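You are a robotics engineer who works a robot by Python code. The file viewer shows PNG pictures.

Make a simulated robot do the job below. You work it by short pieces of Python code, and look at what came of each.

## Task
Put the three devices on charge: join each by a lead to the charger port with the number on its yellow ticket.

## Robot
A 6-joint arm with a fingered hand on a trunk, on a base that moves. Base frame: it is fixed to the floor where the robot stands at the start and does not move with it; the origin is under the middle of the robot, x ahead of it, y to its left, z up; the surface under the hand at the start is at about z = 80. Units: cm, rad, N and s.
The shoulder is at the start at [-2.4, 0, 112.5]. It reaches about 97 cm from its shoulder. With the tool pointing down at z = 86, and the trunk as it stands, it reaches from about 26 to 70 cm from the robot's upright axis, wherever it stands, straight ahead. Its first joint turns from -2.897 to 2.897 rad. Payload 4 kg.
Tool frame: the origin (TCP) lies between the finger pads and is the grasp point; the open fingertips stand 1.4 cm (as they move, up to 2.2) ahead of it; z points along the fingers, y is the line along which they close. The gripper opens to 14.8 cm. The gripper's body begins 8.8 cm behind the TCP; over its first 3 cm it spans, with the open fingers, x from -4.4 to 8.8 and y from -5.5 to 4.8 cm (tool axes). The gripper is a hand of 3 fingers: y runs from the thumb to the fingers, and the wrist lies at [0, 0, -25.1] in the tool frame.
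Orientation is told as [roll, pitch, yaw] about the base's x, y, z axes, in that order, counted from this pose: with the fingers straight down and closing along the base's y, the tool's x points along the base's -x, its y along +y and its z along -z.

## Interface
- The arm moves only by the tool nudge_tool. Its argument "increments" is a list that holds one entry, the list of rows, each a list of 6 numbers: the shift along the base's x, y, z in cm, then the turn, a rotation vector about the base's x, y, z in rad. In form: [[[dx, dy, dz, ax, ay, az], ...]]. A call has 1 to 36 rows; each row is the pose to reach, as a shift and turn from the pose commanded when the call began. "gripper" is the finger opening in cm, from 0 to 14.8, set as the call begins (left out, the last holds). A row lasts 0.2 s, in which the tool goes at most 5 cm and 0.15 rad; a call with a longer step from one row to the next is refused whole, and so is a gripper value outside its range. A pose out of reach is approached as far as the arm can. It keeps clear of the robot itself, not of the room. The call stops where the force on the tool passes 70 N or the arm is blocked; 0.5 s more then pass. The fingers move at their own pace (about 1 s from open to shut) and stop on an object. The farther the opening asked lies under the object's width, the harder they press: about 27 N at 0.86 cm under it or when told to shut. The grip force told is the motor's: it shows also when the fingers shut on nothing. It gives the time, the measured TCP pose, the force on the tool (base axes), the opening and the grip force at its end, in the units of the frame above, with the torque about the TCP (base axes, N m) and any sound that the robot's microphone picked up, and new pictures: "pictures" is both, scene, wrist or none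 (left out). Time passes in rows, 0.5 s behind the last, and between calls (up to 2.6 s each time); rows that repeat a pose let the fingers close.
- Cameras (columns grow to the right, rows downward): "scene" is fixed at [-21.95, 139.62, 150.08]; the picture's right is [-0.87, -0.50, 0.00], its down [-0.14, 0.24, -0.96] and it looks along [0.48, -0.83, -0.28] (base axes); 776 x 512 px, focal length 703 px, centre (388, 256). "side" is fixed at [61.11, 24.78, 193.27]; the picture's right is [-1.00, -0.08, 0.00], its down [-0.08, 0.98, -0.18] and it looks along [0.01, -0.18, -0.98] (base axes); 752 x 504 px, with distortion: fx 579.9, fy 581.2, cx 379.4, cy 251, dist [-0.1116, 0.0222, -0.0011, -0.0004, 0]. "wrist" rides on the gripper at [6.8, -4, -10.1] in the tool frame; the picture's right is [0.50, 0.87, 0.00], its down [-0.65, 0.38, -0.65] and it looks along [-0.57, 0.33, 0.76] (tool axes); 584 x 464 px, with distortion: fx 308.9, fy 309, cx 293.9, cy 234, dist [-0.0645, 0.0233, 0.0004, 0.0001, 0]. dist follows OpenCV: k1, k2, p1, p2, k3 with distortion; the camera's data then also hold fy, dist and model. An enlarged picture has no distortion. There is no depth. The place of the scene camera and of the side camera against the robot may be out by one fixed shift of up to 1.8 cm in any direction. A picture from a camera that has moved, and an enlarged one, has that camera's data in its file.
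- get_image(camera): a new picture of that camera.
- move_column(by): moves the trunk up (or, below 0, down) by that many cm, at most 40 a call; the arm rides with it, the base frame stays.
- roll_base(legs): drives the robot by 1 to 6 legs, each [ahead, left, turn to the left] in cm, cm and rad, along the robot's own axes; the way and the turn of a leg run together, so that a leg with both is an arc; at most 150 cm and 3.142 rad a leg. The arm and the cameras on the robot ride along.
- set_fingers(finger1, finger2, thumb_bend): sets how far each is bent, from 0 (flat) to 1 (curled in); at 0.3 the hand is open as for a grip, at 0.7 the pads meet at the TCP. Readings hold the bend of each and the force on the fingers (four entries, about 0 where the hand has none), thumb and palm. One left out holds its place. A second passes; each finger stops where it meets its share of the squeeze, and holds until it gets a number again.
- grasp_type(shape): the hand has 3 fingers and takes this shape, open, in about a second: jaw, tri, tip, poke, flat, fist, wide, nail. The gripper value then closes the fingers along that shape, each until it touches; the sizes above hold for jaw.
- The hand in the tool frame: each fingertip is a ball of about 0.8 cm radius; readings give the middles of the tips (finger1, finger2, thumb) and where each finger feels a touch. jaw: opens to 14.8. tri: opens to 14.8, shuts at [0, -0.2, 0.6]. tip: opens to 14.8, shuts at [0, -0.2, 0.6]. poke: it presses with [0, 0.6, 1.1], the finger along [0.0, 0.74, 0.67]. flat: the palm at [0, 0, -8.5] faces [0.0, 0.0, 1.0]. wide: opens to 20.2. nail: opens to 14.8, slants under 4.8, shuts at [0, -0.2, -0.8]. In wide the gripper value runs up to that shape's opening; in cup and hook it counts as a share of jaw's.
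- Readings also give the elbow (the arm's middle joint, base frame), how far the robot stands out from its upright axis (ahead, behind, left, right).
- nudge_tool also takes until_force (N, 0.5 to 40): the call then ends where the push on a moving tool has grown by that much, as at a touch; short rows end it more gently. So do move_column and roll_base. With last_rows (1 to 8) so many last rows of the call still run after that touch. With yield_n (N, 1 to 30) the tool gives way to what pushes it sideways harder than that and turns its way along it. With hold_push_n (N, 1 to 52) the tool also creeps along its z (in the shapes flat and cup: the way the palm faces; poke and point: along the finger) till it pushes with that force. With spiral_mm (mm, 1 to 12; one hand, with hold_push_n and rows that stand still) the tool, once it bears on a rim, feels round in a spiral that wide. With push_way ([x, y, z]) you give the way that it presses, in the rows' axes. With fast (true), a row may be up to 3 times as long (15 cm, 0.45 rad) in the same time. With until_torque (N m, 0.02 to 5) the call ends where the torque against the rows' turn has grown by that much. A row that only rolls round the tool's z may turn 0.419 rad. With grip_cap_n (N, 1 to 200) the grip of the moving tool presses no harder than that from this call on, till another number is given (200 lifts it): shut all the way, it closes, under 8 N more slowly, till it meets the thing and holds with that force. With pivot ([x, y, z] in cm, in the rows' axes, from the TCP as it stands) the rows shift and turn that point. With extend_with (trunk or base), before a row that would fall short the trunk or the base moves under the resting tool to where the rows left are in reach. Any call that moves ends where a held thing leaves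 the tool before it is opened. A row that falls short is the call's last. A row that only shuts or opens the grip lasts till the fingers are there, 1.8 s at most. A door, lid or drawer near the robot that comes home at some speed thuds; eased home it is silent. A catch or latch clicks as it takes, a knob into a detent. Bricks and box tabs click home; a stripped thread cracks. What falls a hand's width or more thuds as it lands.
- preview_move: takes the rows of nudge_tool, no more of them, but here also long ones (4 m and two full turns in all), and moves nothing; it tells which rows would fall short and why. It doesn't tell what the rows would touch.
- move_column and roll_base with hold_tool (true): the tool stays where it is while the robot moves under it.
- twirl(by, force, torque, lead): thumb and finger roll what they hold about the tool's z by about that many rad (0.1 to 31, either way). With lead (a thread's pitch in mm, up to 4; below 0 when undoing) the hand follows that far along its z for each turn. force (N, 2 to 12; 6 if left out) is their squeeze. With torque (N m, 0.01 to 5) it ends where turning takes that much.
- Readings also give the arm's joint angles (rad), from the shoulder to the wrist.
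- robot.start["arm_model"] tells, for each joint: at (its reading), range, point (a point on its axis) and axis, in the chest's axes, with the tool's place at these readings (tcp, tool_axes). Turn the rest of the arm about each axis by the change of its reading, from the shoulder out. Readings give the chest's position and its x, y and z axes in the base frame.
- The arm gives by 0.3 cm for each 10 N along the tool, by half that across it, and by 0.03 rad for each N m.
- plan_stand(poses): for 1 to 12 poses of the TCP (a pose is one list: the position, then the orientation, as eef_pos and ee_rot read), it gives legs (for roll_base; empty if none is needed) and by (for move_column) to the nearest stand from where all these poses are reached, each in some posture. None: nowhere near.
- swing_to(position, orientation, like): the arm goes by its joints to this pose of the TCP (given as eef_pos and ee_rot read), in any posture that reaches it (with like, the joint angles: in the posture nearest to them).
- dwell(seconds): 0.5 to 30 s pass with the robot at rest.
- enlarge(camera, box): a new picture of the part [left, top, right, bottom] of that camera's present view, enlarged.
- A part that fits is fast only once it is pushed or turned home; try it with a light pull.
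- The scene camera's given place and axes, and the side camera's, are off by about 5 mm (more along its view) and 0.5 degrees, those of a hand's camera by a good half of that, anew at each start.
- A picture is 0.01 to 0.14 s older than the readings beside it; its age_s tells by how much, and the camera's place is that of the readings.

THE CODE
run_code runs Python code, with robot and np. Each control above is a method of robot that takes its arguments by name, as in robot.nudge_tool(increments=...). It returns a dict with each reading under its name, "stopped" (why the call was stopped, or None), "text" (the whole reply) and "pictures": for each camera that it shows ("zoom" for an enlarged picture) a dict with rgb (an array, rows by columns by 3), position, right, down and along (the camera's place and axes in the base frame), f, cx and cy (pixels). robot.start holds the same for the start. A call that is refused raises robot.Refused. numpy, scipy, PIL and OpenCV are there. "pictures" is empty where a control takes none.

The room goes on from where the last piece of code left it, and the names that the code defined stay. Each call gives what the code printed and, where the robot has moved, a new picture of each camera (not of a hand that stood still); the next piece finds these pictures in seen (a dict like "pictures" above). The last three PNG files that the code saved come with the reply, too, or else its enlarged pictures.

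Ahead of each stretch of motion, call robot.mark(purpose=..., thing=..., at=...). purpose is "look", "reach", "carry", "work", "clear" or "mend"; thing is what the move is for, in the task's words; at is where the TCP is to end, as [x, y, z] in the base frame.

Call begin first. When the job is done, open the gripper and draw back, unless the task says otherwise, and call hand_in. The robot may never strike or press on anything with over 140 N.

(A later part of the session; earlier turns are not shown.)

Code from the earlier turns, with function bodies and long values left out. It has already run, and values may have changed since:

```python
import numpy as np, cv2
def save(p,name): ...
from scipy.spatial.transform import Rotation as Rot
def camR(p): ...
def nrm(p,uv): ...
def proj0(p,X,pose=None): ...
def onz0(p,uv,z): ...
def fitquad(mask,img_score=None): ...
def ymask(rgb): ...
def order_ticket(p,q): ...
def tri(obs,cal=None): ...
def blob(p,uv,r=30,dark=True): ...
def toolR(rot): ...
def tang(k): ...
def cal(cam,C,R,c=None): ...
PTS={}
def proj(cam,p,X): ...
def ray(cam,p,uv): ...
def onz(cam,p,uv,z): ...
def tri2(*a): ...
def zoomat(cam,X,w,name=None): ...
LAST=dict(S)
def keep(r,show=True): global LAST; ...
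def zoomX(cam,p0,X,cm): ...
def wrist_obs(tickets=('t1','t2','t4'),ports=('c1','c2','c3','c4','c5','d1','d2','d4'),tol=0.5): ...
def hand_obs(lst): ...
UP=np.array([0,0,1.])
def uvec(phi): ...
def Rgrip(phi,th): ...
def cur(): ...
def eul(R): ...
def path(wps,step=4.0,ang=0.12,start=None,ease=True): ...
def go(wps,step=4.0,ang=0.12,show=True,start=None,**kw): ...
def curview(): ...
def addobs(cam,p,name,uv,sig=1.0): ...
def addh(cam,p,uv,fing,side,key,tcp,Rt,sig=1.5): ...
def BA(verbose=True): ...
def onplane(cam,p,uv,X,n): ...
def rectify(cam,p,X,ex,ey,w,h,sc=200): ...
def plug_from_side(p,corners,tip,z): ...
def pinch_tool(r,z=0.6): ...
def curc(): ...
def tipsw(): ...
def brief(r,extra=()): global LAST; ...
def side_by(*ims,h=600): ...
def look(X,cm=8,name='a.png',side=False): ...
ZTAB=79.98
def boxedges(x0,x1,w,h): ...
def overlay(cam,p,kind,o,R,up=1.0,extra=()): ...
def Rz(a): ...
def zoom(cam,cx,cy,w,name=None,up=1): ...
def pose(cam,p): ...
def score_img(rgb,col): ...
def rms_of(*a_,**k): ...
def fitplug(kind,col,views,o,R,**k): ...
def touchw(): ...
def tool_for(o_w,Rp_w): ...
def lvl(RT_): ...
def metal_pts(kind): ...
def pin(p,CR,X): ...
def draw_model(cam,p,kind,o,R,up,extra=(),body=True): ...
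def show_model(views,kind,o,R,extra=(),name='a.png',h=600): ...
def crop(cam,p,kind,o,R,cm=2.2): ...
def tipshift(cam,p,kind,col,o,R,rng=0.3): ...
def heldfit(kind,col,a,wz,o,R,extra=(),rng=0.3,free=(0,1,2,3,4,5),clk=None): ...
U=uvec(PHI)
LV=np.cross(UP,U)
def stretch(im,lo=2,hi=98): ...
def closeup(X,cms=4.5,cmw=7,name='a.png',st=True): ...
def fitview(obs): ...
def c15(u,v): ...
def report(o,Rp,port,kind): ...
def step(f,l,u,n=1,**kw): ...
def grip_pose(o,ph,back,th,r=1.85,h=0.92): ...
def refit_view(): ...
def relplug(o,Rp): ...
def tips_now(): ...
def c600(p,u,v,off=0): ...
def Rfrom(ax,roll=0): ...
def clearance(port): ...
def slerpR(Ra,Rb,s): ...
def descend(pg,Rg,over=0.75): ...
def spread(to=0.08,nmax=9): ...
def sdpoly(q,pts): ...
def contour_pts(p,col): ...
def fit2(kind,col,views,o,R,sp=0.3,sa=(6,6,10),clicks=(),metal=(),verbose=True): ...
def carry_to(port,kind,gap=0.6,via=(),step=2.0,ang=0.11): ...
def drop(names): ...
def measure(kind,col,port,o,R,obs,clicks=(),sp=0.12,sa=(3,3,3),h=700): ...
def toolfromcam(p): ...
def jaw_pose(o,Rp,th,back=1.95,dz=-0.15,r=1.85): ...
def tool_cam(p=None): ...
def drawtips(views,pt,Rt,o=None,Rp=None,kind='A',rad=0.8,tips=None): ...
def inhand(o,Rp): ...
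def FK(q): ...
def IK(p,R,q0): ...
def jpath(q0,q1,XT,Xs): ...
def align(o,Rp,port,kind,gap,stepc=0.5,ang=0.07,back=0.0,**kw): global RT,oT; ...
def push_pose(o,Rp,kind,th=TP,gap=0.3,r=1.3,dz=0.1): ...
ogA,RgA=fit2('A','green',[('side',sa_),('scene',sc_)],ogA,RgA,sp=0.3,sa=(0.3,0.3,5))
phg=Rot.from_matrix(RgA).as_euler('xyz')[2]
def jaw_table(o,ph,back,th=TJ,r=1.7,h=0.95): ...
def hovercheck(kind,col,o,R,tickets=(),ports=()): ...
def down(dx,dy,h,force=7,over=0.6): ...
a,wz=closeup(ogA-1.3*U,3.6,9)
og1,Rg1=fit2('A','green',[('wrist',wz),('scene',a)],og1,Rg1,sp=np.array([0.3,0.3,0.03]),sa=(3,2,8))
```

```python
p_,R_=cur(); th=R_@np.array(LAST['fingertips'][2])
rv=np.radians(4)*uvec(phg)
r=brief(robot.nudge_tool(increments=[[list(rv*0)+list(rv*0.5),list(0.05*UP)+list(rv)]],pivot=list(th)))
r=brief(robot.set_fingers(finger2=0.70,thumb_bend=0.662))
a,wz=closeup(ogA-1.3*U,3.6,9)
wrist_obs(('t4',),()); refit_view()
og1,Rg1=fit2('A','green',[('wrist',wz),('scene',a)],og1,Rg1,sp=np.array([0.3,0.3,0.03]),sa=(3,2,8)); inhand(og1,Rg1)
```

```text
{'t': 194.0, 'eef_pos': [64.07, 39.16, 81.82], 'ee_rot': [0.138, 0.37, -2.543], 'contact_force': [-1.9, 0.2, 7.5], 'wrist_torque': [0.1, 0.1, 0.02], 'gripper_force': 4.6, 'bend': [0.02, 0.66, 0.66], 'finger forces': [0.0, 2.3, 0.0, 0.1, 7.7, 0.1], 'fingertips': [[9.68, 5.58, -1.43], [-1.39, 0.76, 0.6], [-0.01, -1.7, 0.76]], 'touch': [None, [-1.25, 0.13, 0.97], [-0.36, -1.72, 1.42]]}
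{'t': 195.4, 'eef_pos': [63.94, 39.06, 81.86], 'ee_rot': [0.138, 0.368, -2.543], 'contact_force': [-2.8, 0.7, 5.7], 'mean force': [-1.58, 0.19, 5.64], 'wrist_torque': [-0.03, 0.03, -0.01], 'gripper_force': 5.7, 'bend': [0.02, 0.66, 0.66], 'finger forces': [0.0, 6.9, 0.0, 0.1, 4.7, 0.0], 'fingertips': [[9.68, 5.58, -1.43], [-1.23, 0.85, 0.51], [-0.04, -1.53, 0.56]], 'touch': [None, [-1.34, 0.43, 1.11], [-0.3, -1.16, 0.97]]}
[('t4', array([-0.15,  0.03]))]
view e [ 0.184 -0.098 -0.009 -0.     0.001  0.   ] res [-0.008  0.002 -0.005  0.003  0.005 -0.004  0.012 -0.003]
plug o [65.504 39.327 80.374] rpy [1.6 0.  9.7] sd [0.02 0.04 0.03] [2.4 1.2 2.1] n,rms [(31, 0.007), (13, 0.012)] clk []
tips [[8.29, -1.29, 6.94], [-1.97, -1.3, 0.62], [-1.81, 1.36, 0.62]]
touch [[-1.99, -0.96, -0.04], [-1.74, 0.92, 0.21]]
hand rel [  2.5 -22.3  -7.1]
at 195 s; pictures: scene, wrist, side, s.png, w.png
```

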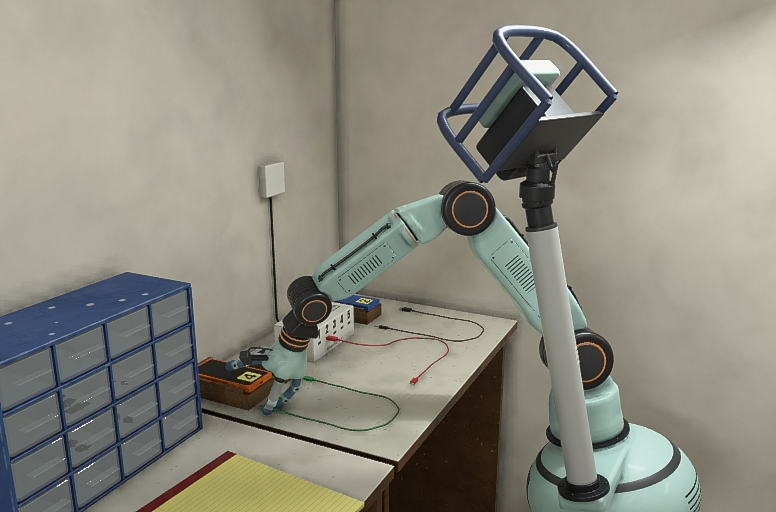

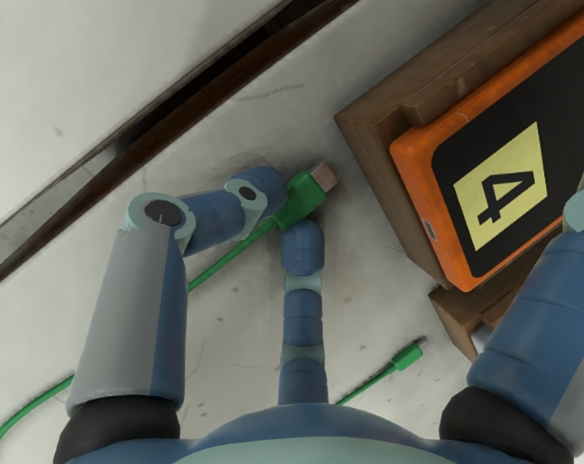

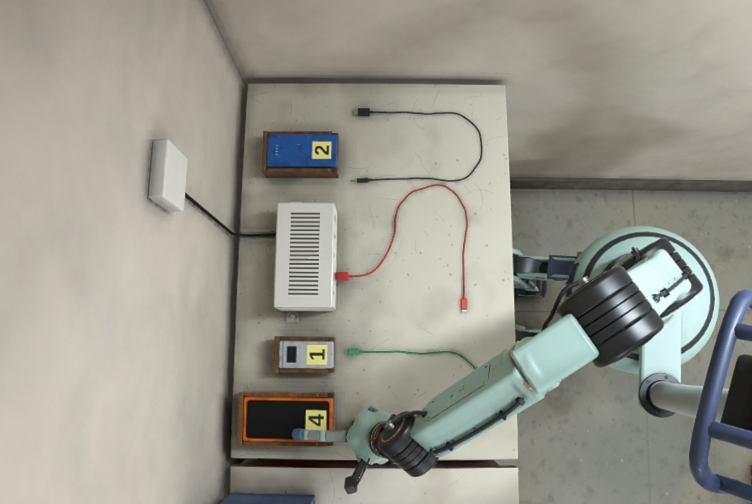

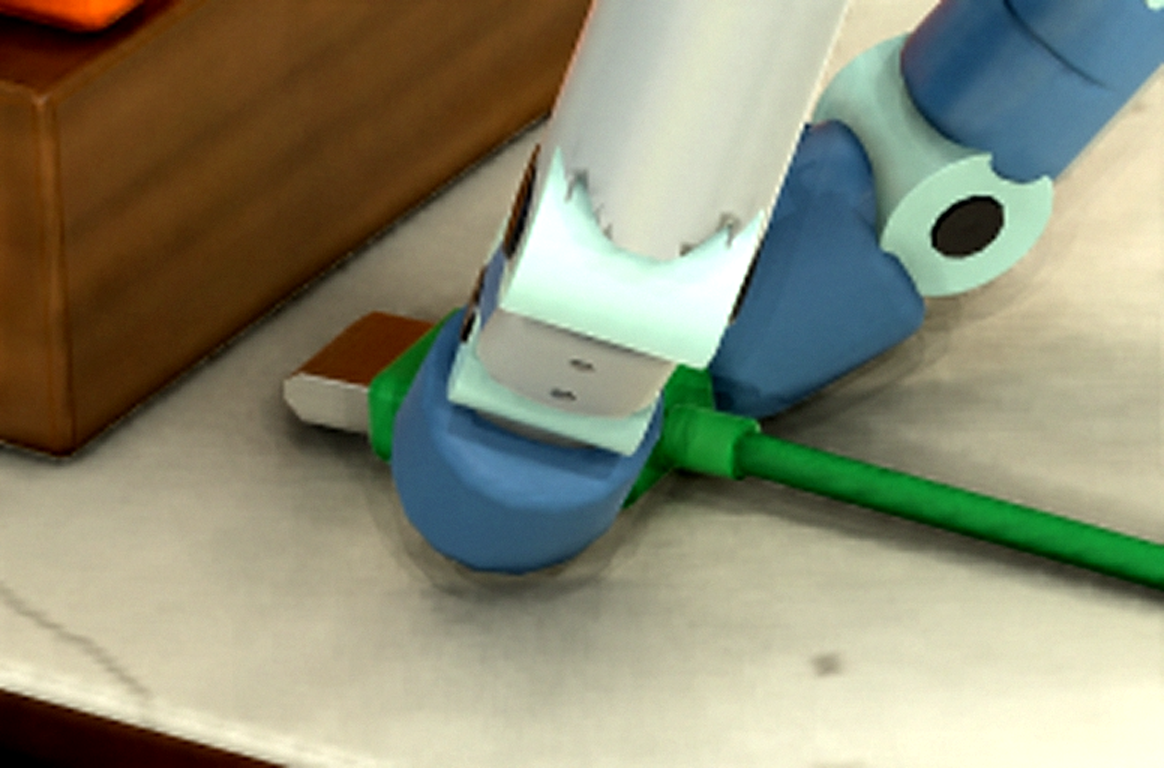

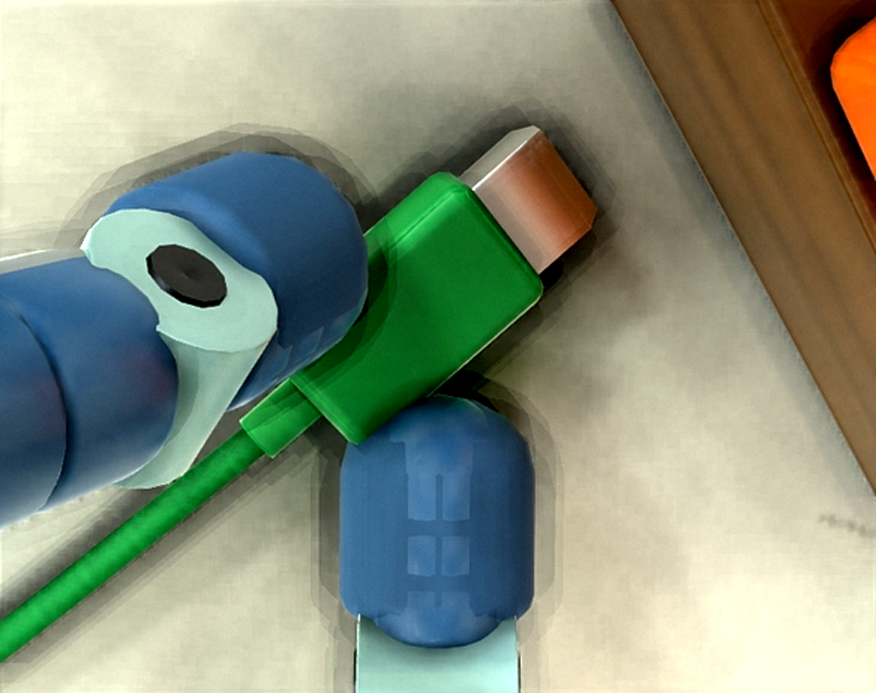

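```python
robot.mark(purpose='carry',thing='green lead: big plug to charger port 4',at=list(PTS['c4']-2.5*U+[0,0,0.6]))
rows=[list(-f*U+u*UP)+[0,0,0] for f,u in ((0,0.2),(0.1,0.5),(0.6,0.8),(1.5,0.95),(2.6,1.0),(3.5,1.0),(4.0,1.0))]
r=brief(robot.nudge_tool(increments=[rows]))
og=og1-4*U+[0,0,0.8]
a,wz=closeup(og-1.3*U,3.6,9)
wrist_obs(('t4',),()); refit_view()
og2,Rg2=fit2('A','green',[('wrist',wz),('scene',a)],og,Rg1,sp=0.3,sa=(6,8,8)); inhand(og2,Rg2)
```

```text
{'t': 197.3, 'eef_pos': [60.03, 38.72, 82.45], 'ee_rot': [0.138, 0.37, -2.543], 'contact_force': [-0.1, -0.2, 0.1], 'wrist_torque': [0.02, 0.01, 0.0], 'gripper_force': 0.2, 'bend': [0.02, 0.66, 0.66], 'finger forces': [0.1, 0.2, 0.0, 0.0, 0.2, 0.0], 'fingertips': [[9.68, 5.58, -1.43], [-1.35, 0.67, 0.63], [-0.08, -1.44, 0.54]]}
[('t4', 'no')]
no points in this view
plug o [61.488 39.383 80.98 ] rpy [ 8.  -2.4  4.2] sd [0.02 0.03 0.05] [3.8 1.3 1.6] n,rms [(75, 0.023), (22, 0.026)] clk []
tips [[8.7, 0.05, 6.92], [-1.91, -1.49, 0.99], [-1.86, 0.97, 0.92]]
hand rel [ -4.3 -19.9   0.7]
at 198 s; pictures: scene, wrist, side, s.png, w.png
```

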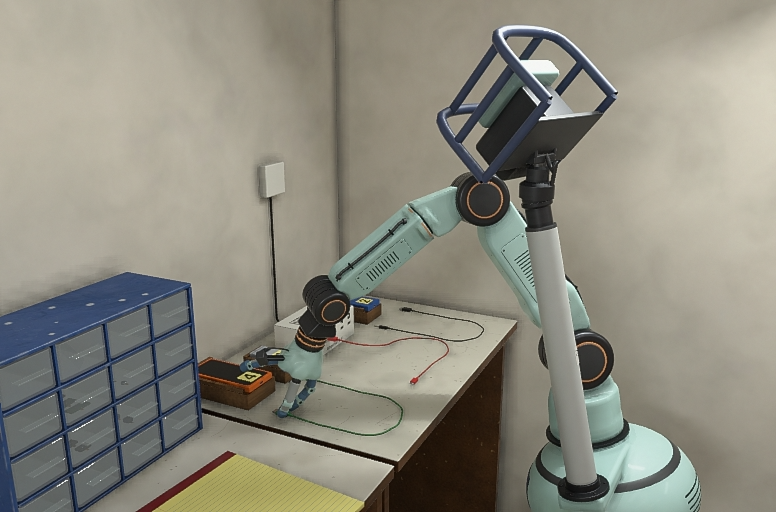

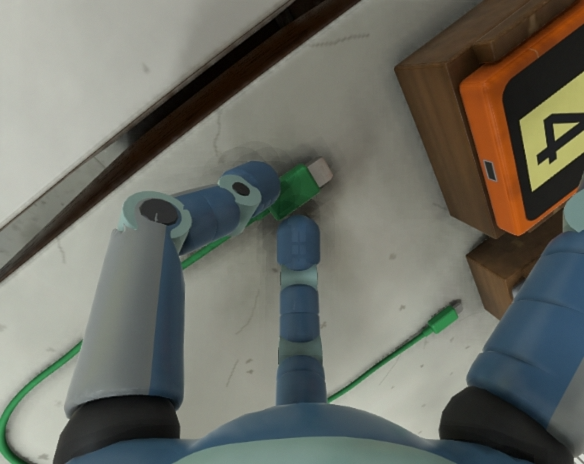

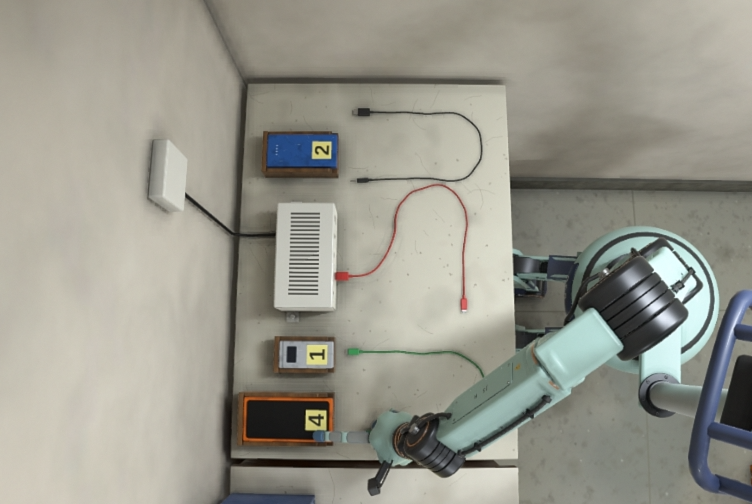

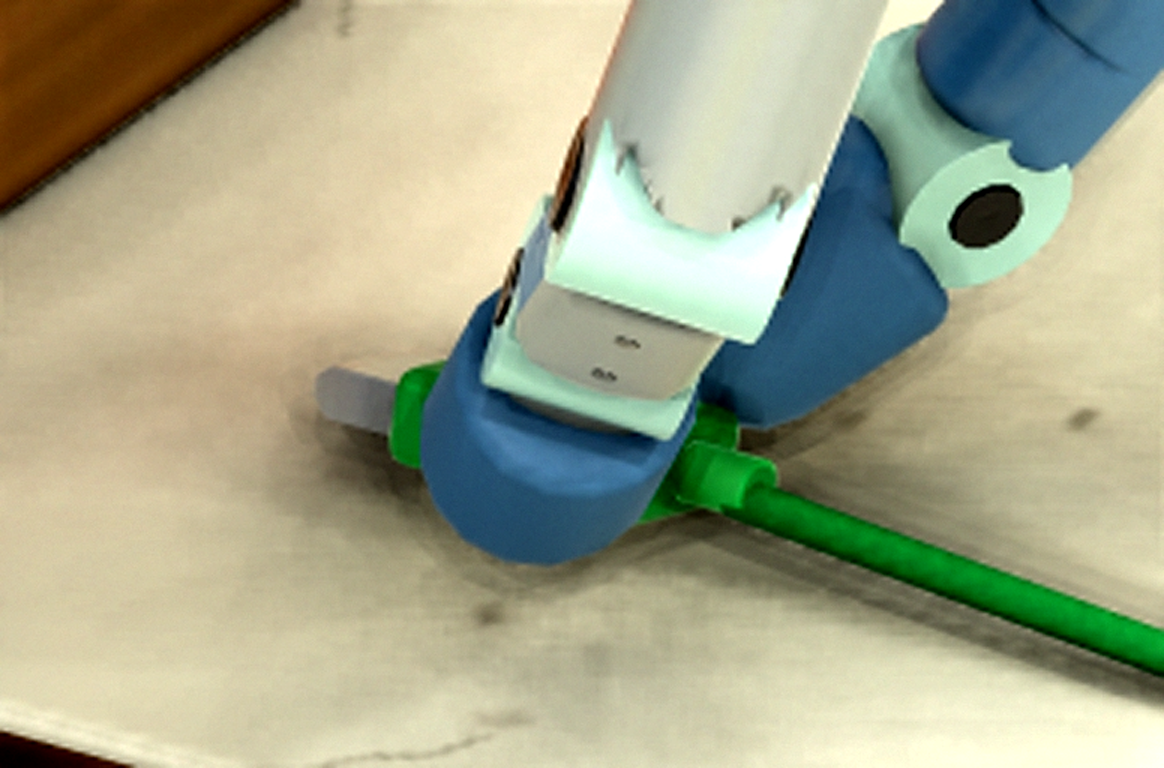

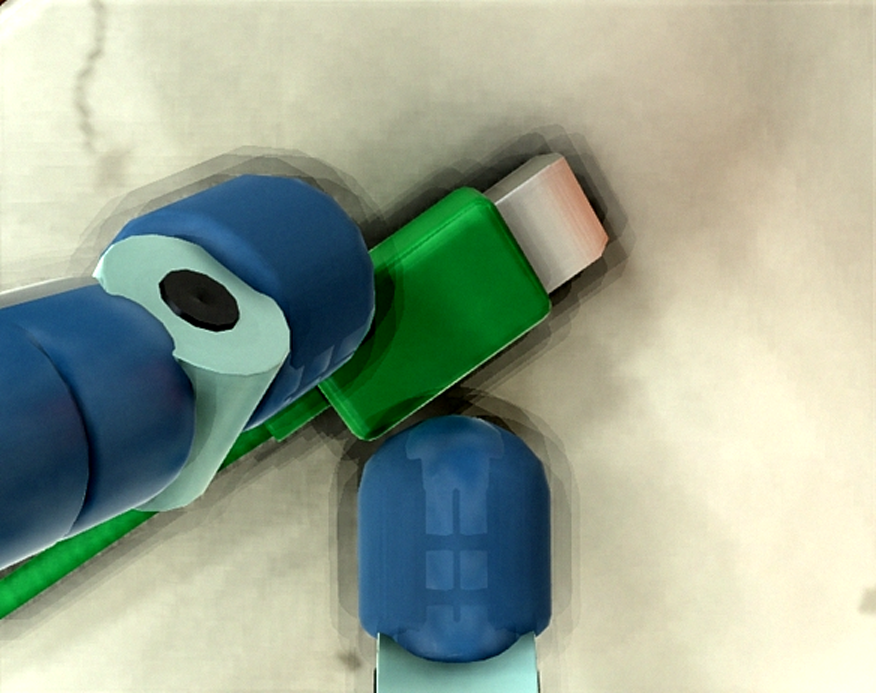

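```python
robot.mark(purpose='mend',thing='green lead: lay the big plug down and take it with the nail pinch',at=list(np.array(LAST['eef_pos'])-[0,0,1.6]))
r=brief(robot.nudge_tool(increments=[[[0,0,-0.25,0,0,0],[0,0,-0.5,0,0,0]]],grip_cap_n=200))
r=brief(robot.set_fingers(finger2=0.61,thumb_bend=0.61))
ogr=np.array([og2[0],og2[1],ZTAB+0.4]); THN=np.radians(23)
pg,Rg=grip_pose(ogr,np.radians(5),2.0,THN)
p_,R_=cur()
rows=path([(p_+[-0.2,0,1.6],R_),(pg+[-0.3,0,3.6],Rg)],step=1.2,ang=0.08,start=(p_,R_))
r=brief(robot.nudge_tool(increments=[rows]))
a,wz=closeup(ogr-1.3*U,3.6,9)
```

```text
{'t': 198.5, 'eef_pos': [60.13, 38.74, 82.13], 'ee_rot': [0.137, 0.371, -2.54], 'contact_force': [0.0, 0.4, 3.9], 'wrist_torque': [0.03, 0.01, -0.01], 'gripper_force': 3.0, 'bend': [0.02, 0.67, 0.65], 'finger forces': [0.1, 2.5, 0.0, 0.1, 3.0, 0.0], 'fingertips': [[9.68, 5.58, -1.43], [-1.13, 0.53, 0.62], [0.01, -1.45, 0.48]], 'touch': [None, [-1.0, 0.13, 0.99], [-0.27, -1.4, 1.08]]}
{'t': 199.8, 'eef_pos': [60.09, 38.56, 82.07], 'ee_rot': [0.14, 0.365, -2.539], 'contact_force': [-0.5, -1.4, 3.8], 'mean force': [-0.15, 0.36, 3.17], 'wrist_torque': [-0.09, 0.07, -0.03], 'gripper_force': 2.1, 'bend': [0.02, 0.62, 0.62], 'finger forces': [0.0, 4.3, 0.0, 0.0, 0.1, 0.1], 'fingertips': [[9.68, 5.58, -1.43], [-1.96, 1.16, 0.68], [-0.05, -2.27, 0.58]], 'touch': [None, [-2.02, 0.6, 1.62], None]}
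{'t': 201.1, 'eef_pos': [60.32, 39.49, 84.0], 'ee_rot': [0.205, 0.35, -2.497], 'contact_force': [-1.3, -1.3, 0.6], 'wrist_torque': [0.03, -0.03, 0.0], 'gripper_force': 0.1, 'bend': [0.02, 0.61, 0.61], 'finger forces': [0.0, 0.0, 0.1, 0.0, 0.1, 0.0], 'fingertips': [[9.68, 5.58, -1.43], [-2.14, 1.26, 0.54], [0.06, -2.47, 0.67]]}
at 201 s; pictures: scene, wrist, side, s.png, w.png
```

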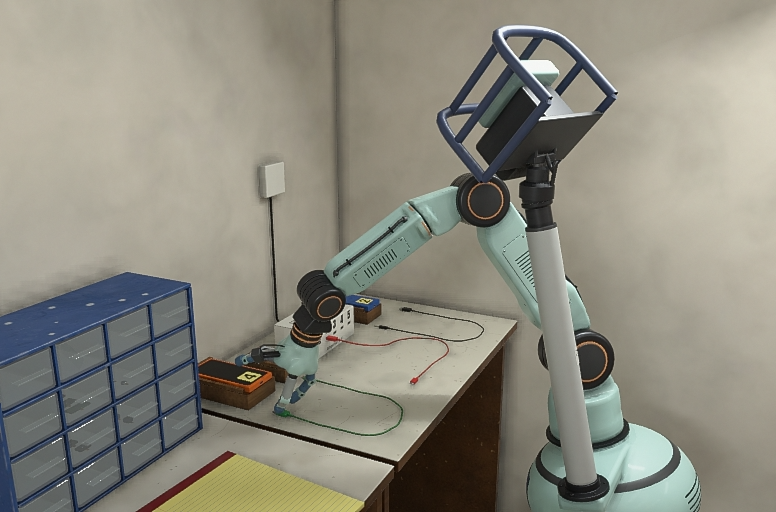

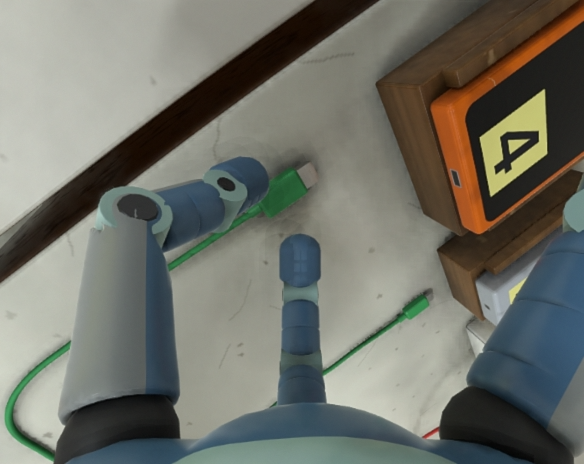

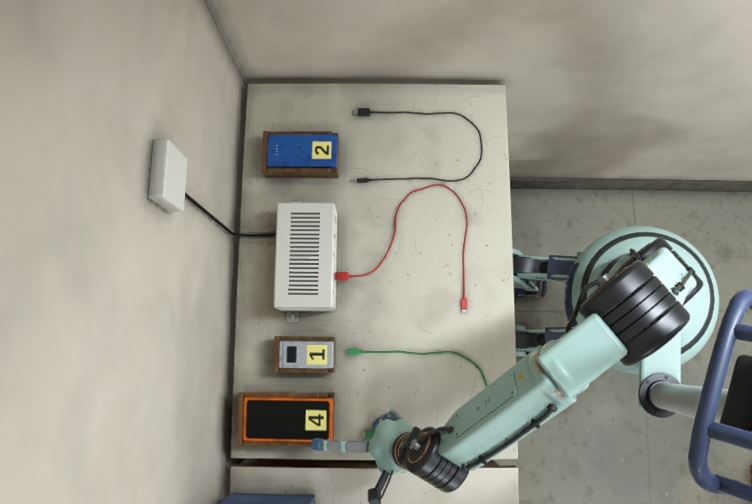

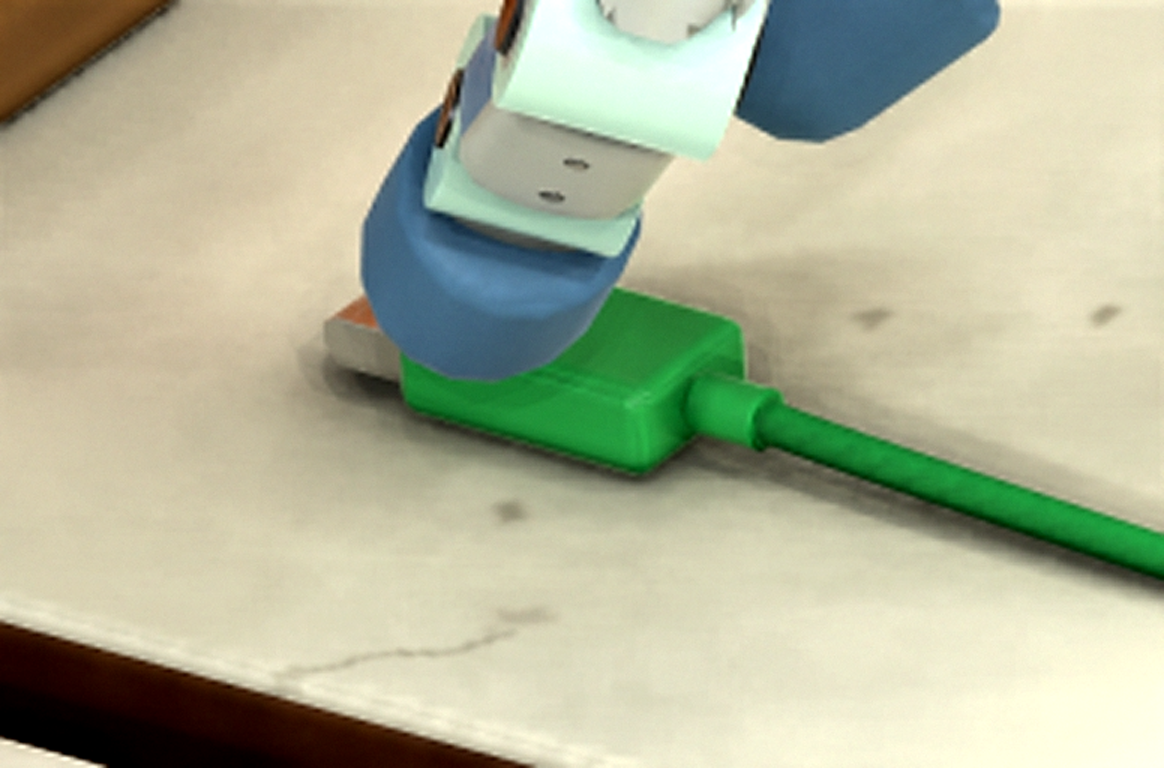

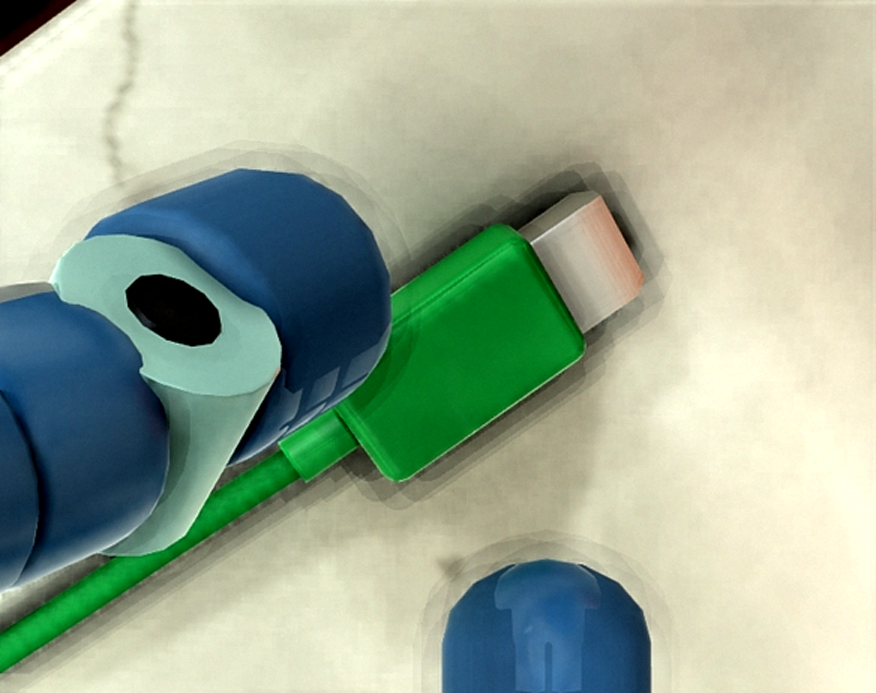

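```python
wrist_obs(('t4',),('d4',)); refit_view()
og3,Rg3=fit2('A','green',[('wrist',wz),('scene',a)],ogr,Rz(0.08),sp=np.array([0.4,0.4,0.02]),sa=(0.5,0.5,8))
phg=Rot.from_matrix(Rg3).as_euler('xyz')[2]
pg,Rg=grip_pose(og3,phg,2.15,THN)
p_,R_=tool_cam()
rows=path([(pg+[0,0,1.7],Rg)],step=0.6,ang=0.05,start=(p_,R_))
rows=[[0]*6]*2+rows+[rows[-1]]
r=brief(robot.nudge_tool(increments=[rows],gripper=2.8),('shape',))
a,wz=closeup(og3-1.3*U,3.6,9)
ow,Rw=hovercheck('A','green',og3,Rg3)
```

```text
[('t4', array([-0.19,  0.04])), ('d4', array([-0.19,  0.03]), np.float64(1.04))]
view e [ 0.184 -0.055  0.049 -0.     0.001 -0.   ] res [-0.003  0.004 -0.006  0.002  0.006 -0.006  0.007 -0.008  0.001  0.008]
plug o [61.729 39.204 80.406] rpy [-0.1  0.1  2.8] sd [0.01 0.01 0.01] [0.5 0.4 0.5] n,rms [(114, 0.008), (143, 0.008)] clk []
{'t': 205.0, 'eef_pos': [60.67, 39.16, 82.2], 'ee_rot': [0.207, 0.343, -2.53], 'contact_force': [0.4, -0.1, -0.3], 'wrist_torque': [0.0, -0.04, 0.0], 'gripper_force': 0.1, 'bend': [0.68, 0.68, 0.55], 'finger forces': [0.0, 0.1, 0.0, 0.0, 0.0, 0.0], 'fingertips': [[1.88, 1.13, -0.79], [-1.87, 1.12, -0.96], [-0.05, -2.22, -0.77]], 'shape': 'nail'}
plug o [61.734 39.259 80.406] rpy [-0.1  0.1  2.6] sd [0.02 0.01 0.01] [0.3 0.3 0.6] n,rms [(113, 0.008)] clk []
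wrist-fixed diff [ 0.008  0.055 -0.   ]
tips [[0.67, -0.07, 3.21], [-2.38, -1.95, 2.1], [-2.41, 1.85, 1.89]]
hand rel [  0.1 -23.    0.3]
at 205 s; pictures: scene, wrist, side, s.png, w.png
```

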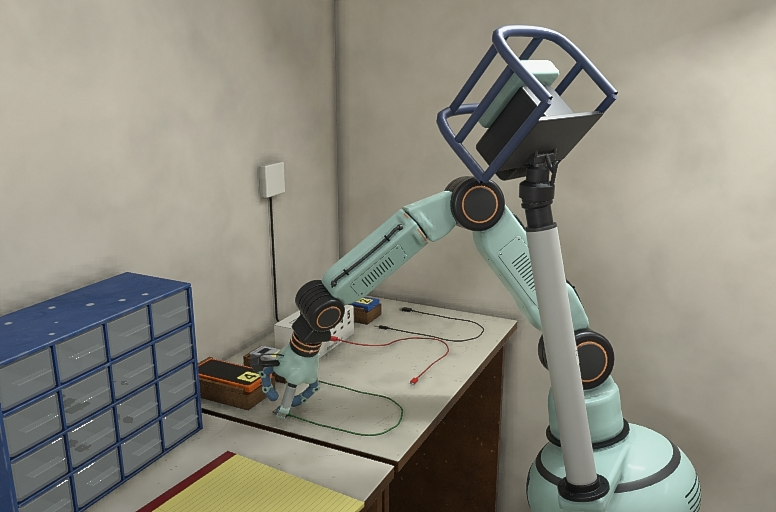

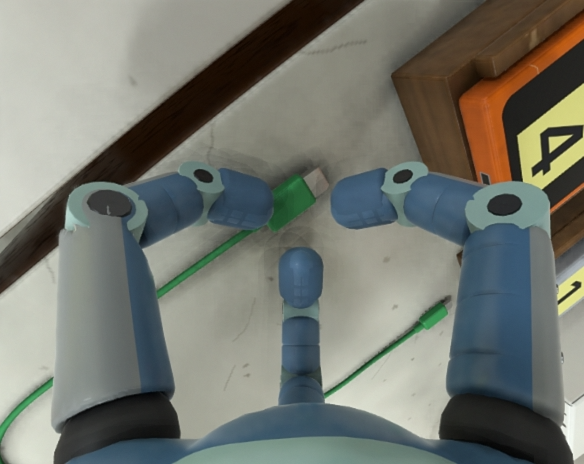

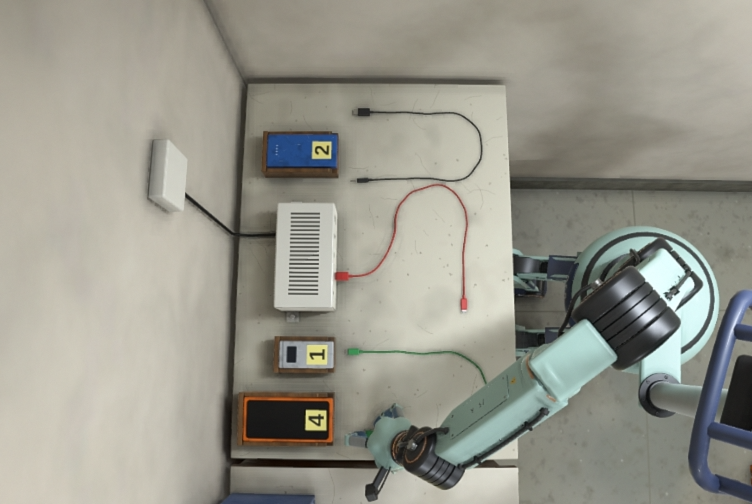

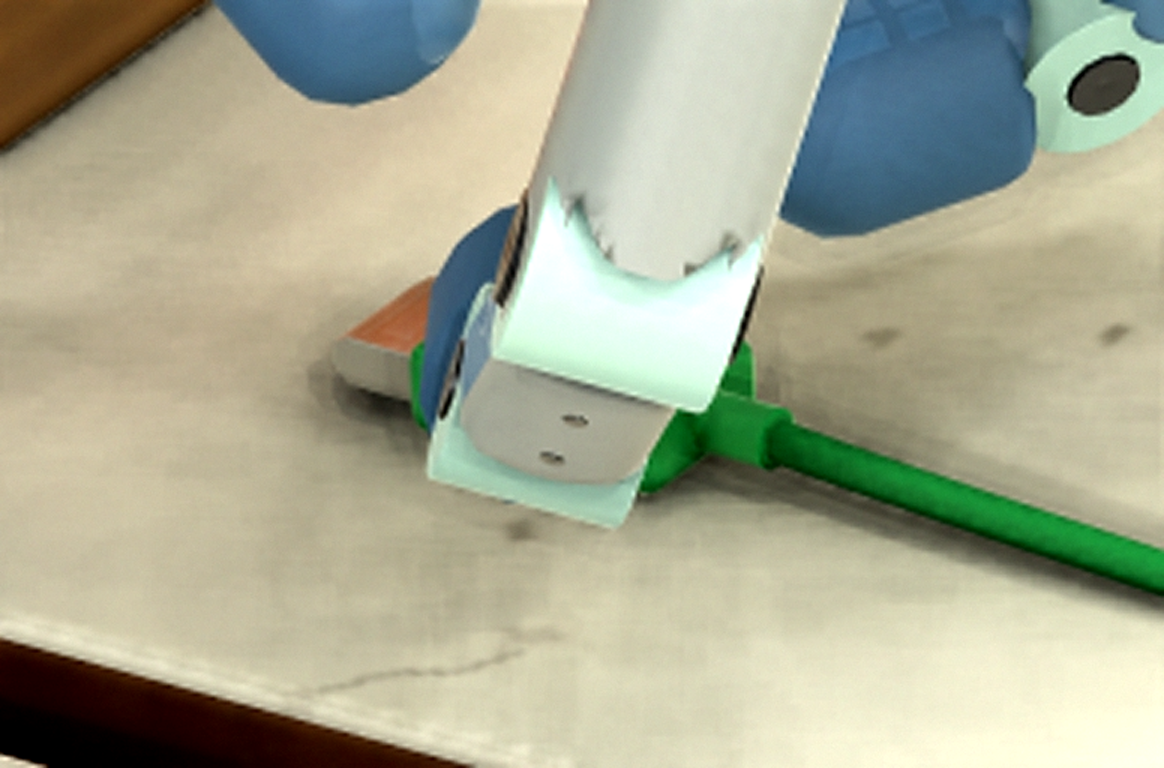

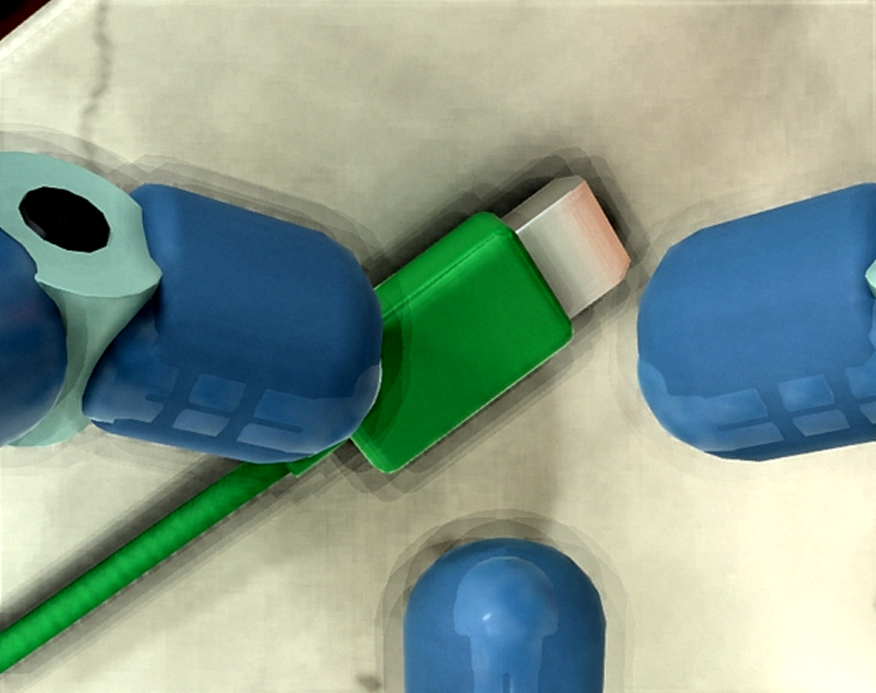

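```python
THN=np.radians(26)
def nail_down(ow,Rw,back,rclose=1.55,force=3,th=None):
    th=THN if th is None else th
    ph=Rot.from_matrix(Rw).as_euler('xyz')[2]
    p_,R_=tool_cam(); tips=np.array(LAST['fingertips']); mid=(tips[1]+tips[2])/2; r0=np.linalg.norm(tips[1:,:2],axis=1).mean()
    Rg=Rgrip(ph,th); t=ow-(back+0.5*(r0-rclose)*np.cos(th))*uvec(ph); t[2]=ZTAB+0.95
    pg=t-Rg@mid; h=p_[2]-pg[2]
    rows=path([(pg+[0,0,min(h,1.0)],Rg),(pg+[0,0,0.45],Rg)],step=0.45,ang=0.05,start=(p_,R_),ease=False)
    last=np.array(rows[-1]); rows+=[list(last-[0,0,0.14*i,0,0,0]) for i in range(1,9)]
    return brief(robot.nudge_tool(increments=[rows],until_force=force))
robot.mark(purpose='reach',thing='green lead: big plug',at=list(pg))
r=nail_down(ow,Rw,2.05)
a,wz=closeup(og3-1.3*U,3.6,9)
ow,Rw=hovercheck('A','green',og3,Rg3)
```

```text
{'t': 207.6, 'eef_pos': [60.59, 39.17, 80.57], 'ee_rot': [0.24, 0.385, -2.528], 'contact_force': [0.5, -0.8, 1.6], 'wrist_torque': [0.03, 0.03, -0.01], 'gripper_force': 0.1, 'bend': [0.68, 0.68, 0.56], 'finger forces': [0.0, 0.6, 0.0, 0.1, 1.0, 0.0], 'fingertips': [[1.88, 1.13, -0.79], [-1.92, 1.12, -0.81], [-0.05, -2.22, -0.77]], 'touch': [None, [-2.39, 0.89, -0.05], [-0.5, -2.43, -0.12]], 'stopped': "stopped in row 10: the force on the tool changed by as much as was asked; the commanded pose now lies on the row's line, as far along as the tool got"}
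plug o [61.627 39.15  80.407] rpy [-0.1  0.1  2.7] sd [0.02 0.01 0.01] [0.3 0.3 1. ] n,rms [(73, 0.006)] clk []
wrist-fixed diff [-0.105 -0.049  0.   ]
tips [[0.59, 0.04, 1.98], [-2.39, -1.84, 0.55], [-2.4, 1.99, 0.49]]
touch [[-2.53, -1.87, -0.36], [-2.56, 1.95, -0.31]]
hand rel [ -0.1 -26.   -0.2]
at 208 s; pictures: scene, wrist, side, s.png, w.png
```

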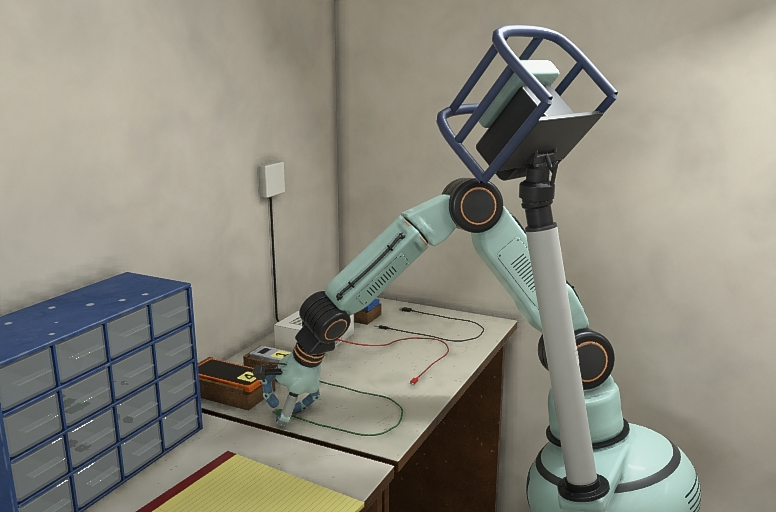

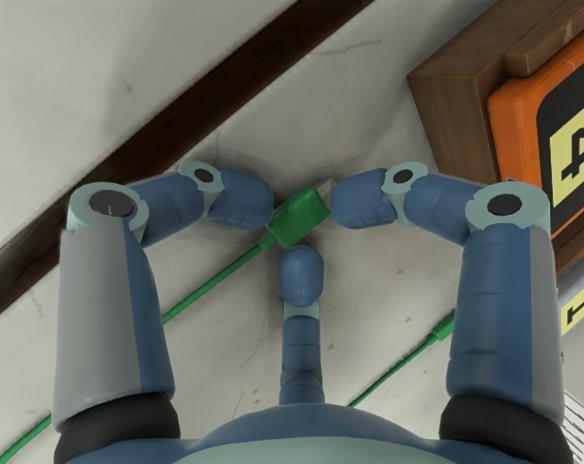

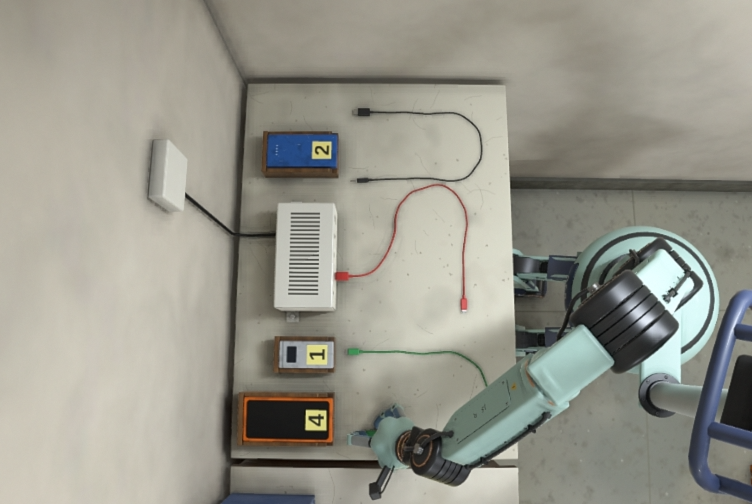

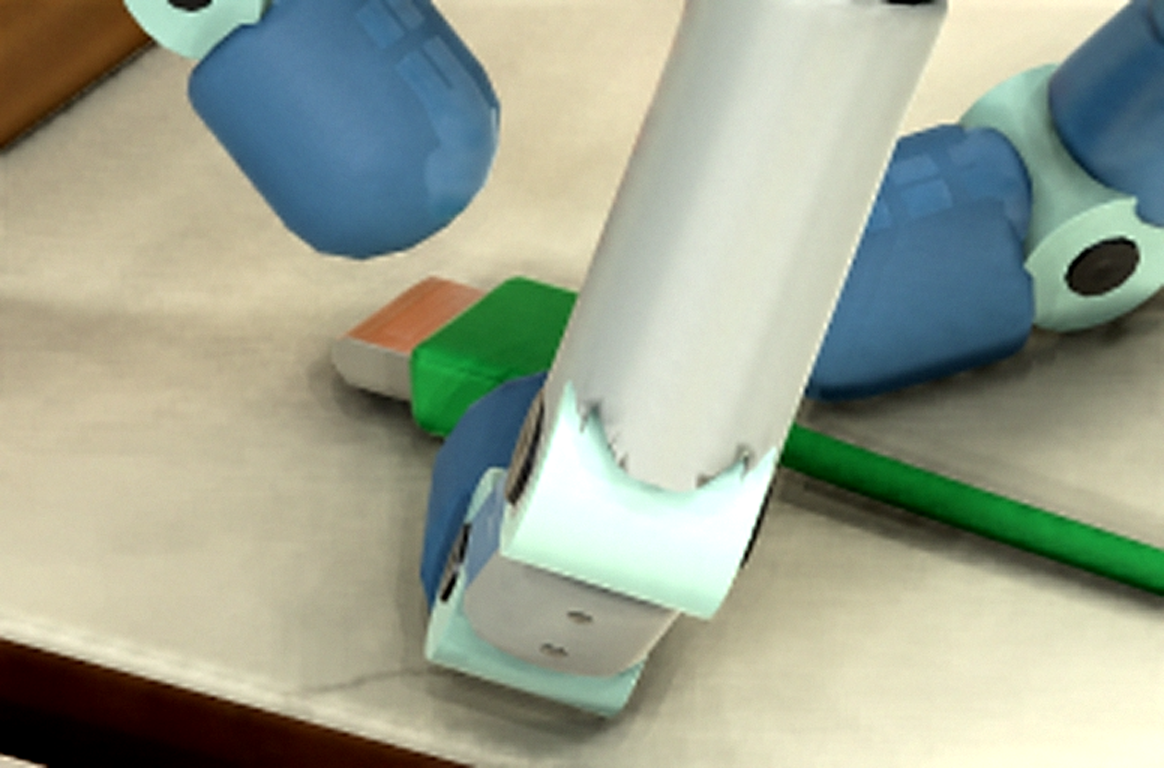

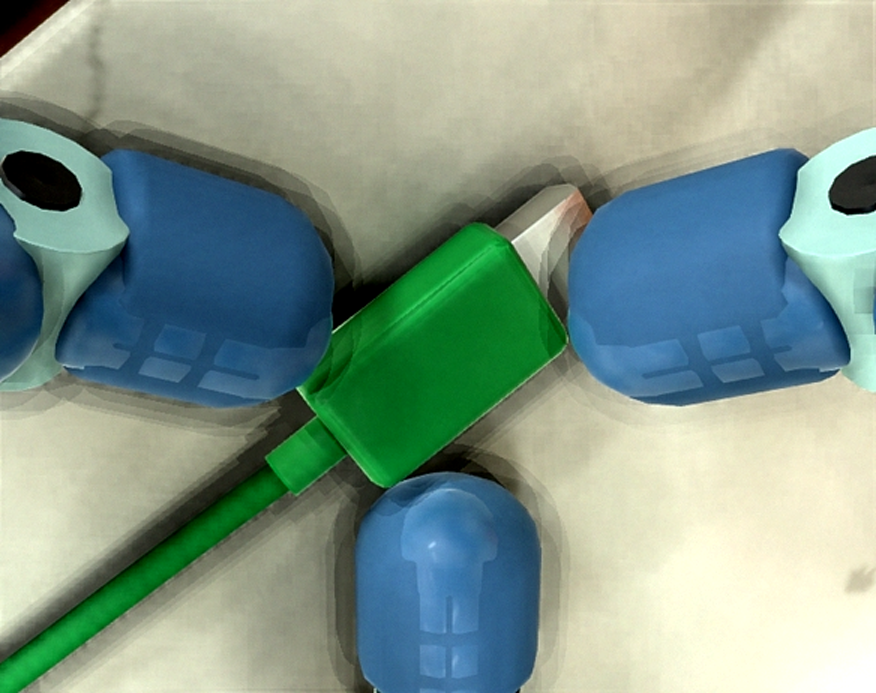

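```python
r=brief(robot.nudge_tool(increments=[[[0]*6]*5],gripper=0,grip_cap_n=7,hold_push_n=5,push_way=[0,0,-1]))
spread(nmax=1)
r=brief(robot.nudge_tool(increments=[[[0]*6]],grip_cap_n=200))
spread(to=0.1)
a,wz=closeup(og3-1.3*U,3.6,9)
wrist_obs(('t4',),('d4',)); refit_view()
og4,Rg4=fit2('A','green',[('wrist',wz),('scene',a)],og3,Rg3,sp=np.array([0.3,0.3,0.05]),sa=(5,3,8)); inhand(og4,Rg4)
```

```text
{'t': 209.7, 'eef_pos': [60.66, 39.11, 80.52], 'ee_rot': [0.24, 0.387, -2.528], 'contact_force': [-0.5, 0.3, 2.9], 'mean force': [0.71, -0.18, 5.14], 'wrist_torque': [0.02, 0.02, 0.0], 'gripper_force': 6.9, 'bend': [0.78, 0.71, 0.58], 'finger forces': [1.1, 6.4, 0.1, 0.0, 6.9, 0.0], 'fingertips': [[0.24, 0.12, -1.18], [-1.32, 0.99, -0.8], [-0.03, -1.57, -0.9]], 'touch': [[-0.29, -0.18, -0.51], [-1.12, 0.31, -0.29], [-0.44, -1.09, -0.2]]}
210.9 [0.72, 0.71, 0.58] [2.3, 6.9, 0.0, 0.0, 7.0, 0.1] [[0.95, 0.63, -0.67], [-1.32, 0.99, -0.8], [-0.03, -1.57, -0.9]] [0.0, 0.8, 3.0]
{'t': 211.7, 'eef_pos': [60.66, 39.1, 80.49], 'ee_rot': [0.24, 0.387, -2.528], 'contact_force': [0.7, 0.1, 2.9], 'mean force': [-0.02, 0.32, 2.64], 'wrist_torque': [0.0, 0.04, -0.01], 'gripper_force': 6.9, 'bend': [0.52, 0.71, 0.58], 'finger forces': [0.1, 7.4, 0.0, 0.1, 7.4, 0.1], 'fingertips': [[3.66, 2.06, 0.26], [-1.31, 1.01, -0.92], [-0.05, -1.71, -0.88]], 'touch': [None, [-1.12, 0.42, -0.31], [-0.5, -1.1, -0.2]]}
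212.8 [0.36, 0.71, 0.58] [8.0, 7.6, 0.0, 0.0, 7.4, 0.1] [[6.12, 3.63, 0.3], [-1.24, 1.09, -0.89], [0.01, -1.64, -0.9]] [-6.8, -0.1, 0.4]
213.7 [0.36, 0.71, 0.58] [9.2, 8.0, 0.0, 0.0, 7.8, 0.1] [[6.12, 3.63, 0.3], [-1.19, 0.95, -0.97], [0.01, -1.64, -0.9]] [-7.3, -0.5, 0.3]
214.8 [0.36, 0.71, 0.58] [8.9, 7.9, 0.0, 0.1, 7.6, 0.1] [[6.12, 3.63, 0.3], [-1.19, 0.95, -0.97], [0.01, -1.64, -0.9]] [-6.5, -0.3, 0.0]
215.7 [0.36, 0.71, 0.58] [9.5, 7.7, 0.0, 0.1, 7.3, 0.1] [[6.12, 3.63, 0.3], [-1.19, 0.95, -0.97], [0.01, -1.64, -0.9]] [-8.7, 0.1, 0.2]
216.6 [0.36, 0.71, 0.58] [9.0, 7.6, 0.0, 0.0, 7.4, 0.1] [[6.12, 3.63, 0.3], [-1.19, 0.95, -0.97], [0.01, -1.64, -0.9]] [-8.0, -1.0, -0.5]
217.5 [0.36, 0.71, 0.58] [8.6, 7.6, 0.0, 0.0, 7.6, 0.1] [[6.12, 3.63, 0.3], [-1.19, 0.95, -0.97], [0.01, -1.64, -0.9]] [-7.0, -0.5, 0.8]
218.4 [0.36, 0.71, 0.58] [8.6, 7.3, 0.1, 0.1, 7.5, 0.0] [[6.12, 3.63, 0.3], [-1.19, 0.95, -0.97], [0.01, -1.64, -0.9]] [-7.4, -0.7, 0.3]
219.3 [0.36, 0.71, 0.58] [8.6, 7.3, 0.0, 0.0, 7.4, 0.0] [[6.12, 3.63, 0.3], [-1.19, 0.95, -0.97], [0.01, -1.64, -0.9]] [-8.8, -0.1, 1.0]
220.2 [0.36, 0.71, 0.58] [8.8, 7.2, 0.0, 0.0, 7.0, 0.0] [[6.12, 3.63, 0.3], [-1.19, 0.95, -0.97], [0.01, -1.64, -0.9]] [-9.0, -0.2, 0.6]
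[('d4', 'no')]
no points in this view
plug o [61.629 39.387 80.403] rpy [-1.3  0.1  9.5] sd [0.02 0.03 0.03] [2.  1.6 1.7] n,rms [(61, 0.006), (60, 0.009)] clk []
tips [[5.3, -0.93, 2.93], [-2.26, -1.3, 0.69], [-2.11, 1.55, 0.58]]
touch [[6.17, -0.82, 2.91], [-1.96, -0.78, 0.07], [-2.04, 0.92, -0.13]]
hand rel [  1.4 -25.9  -7.5]
at 220 s; pictures: scene, wrist, side, s.png, w.png
```

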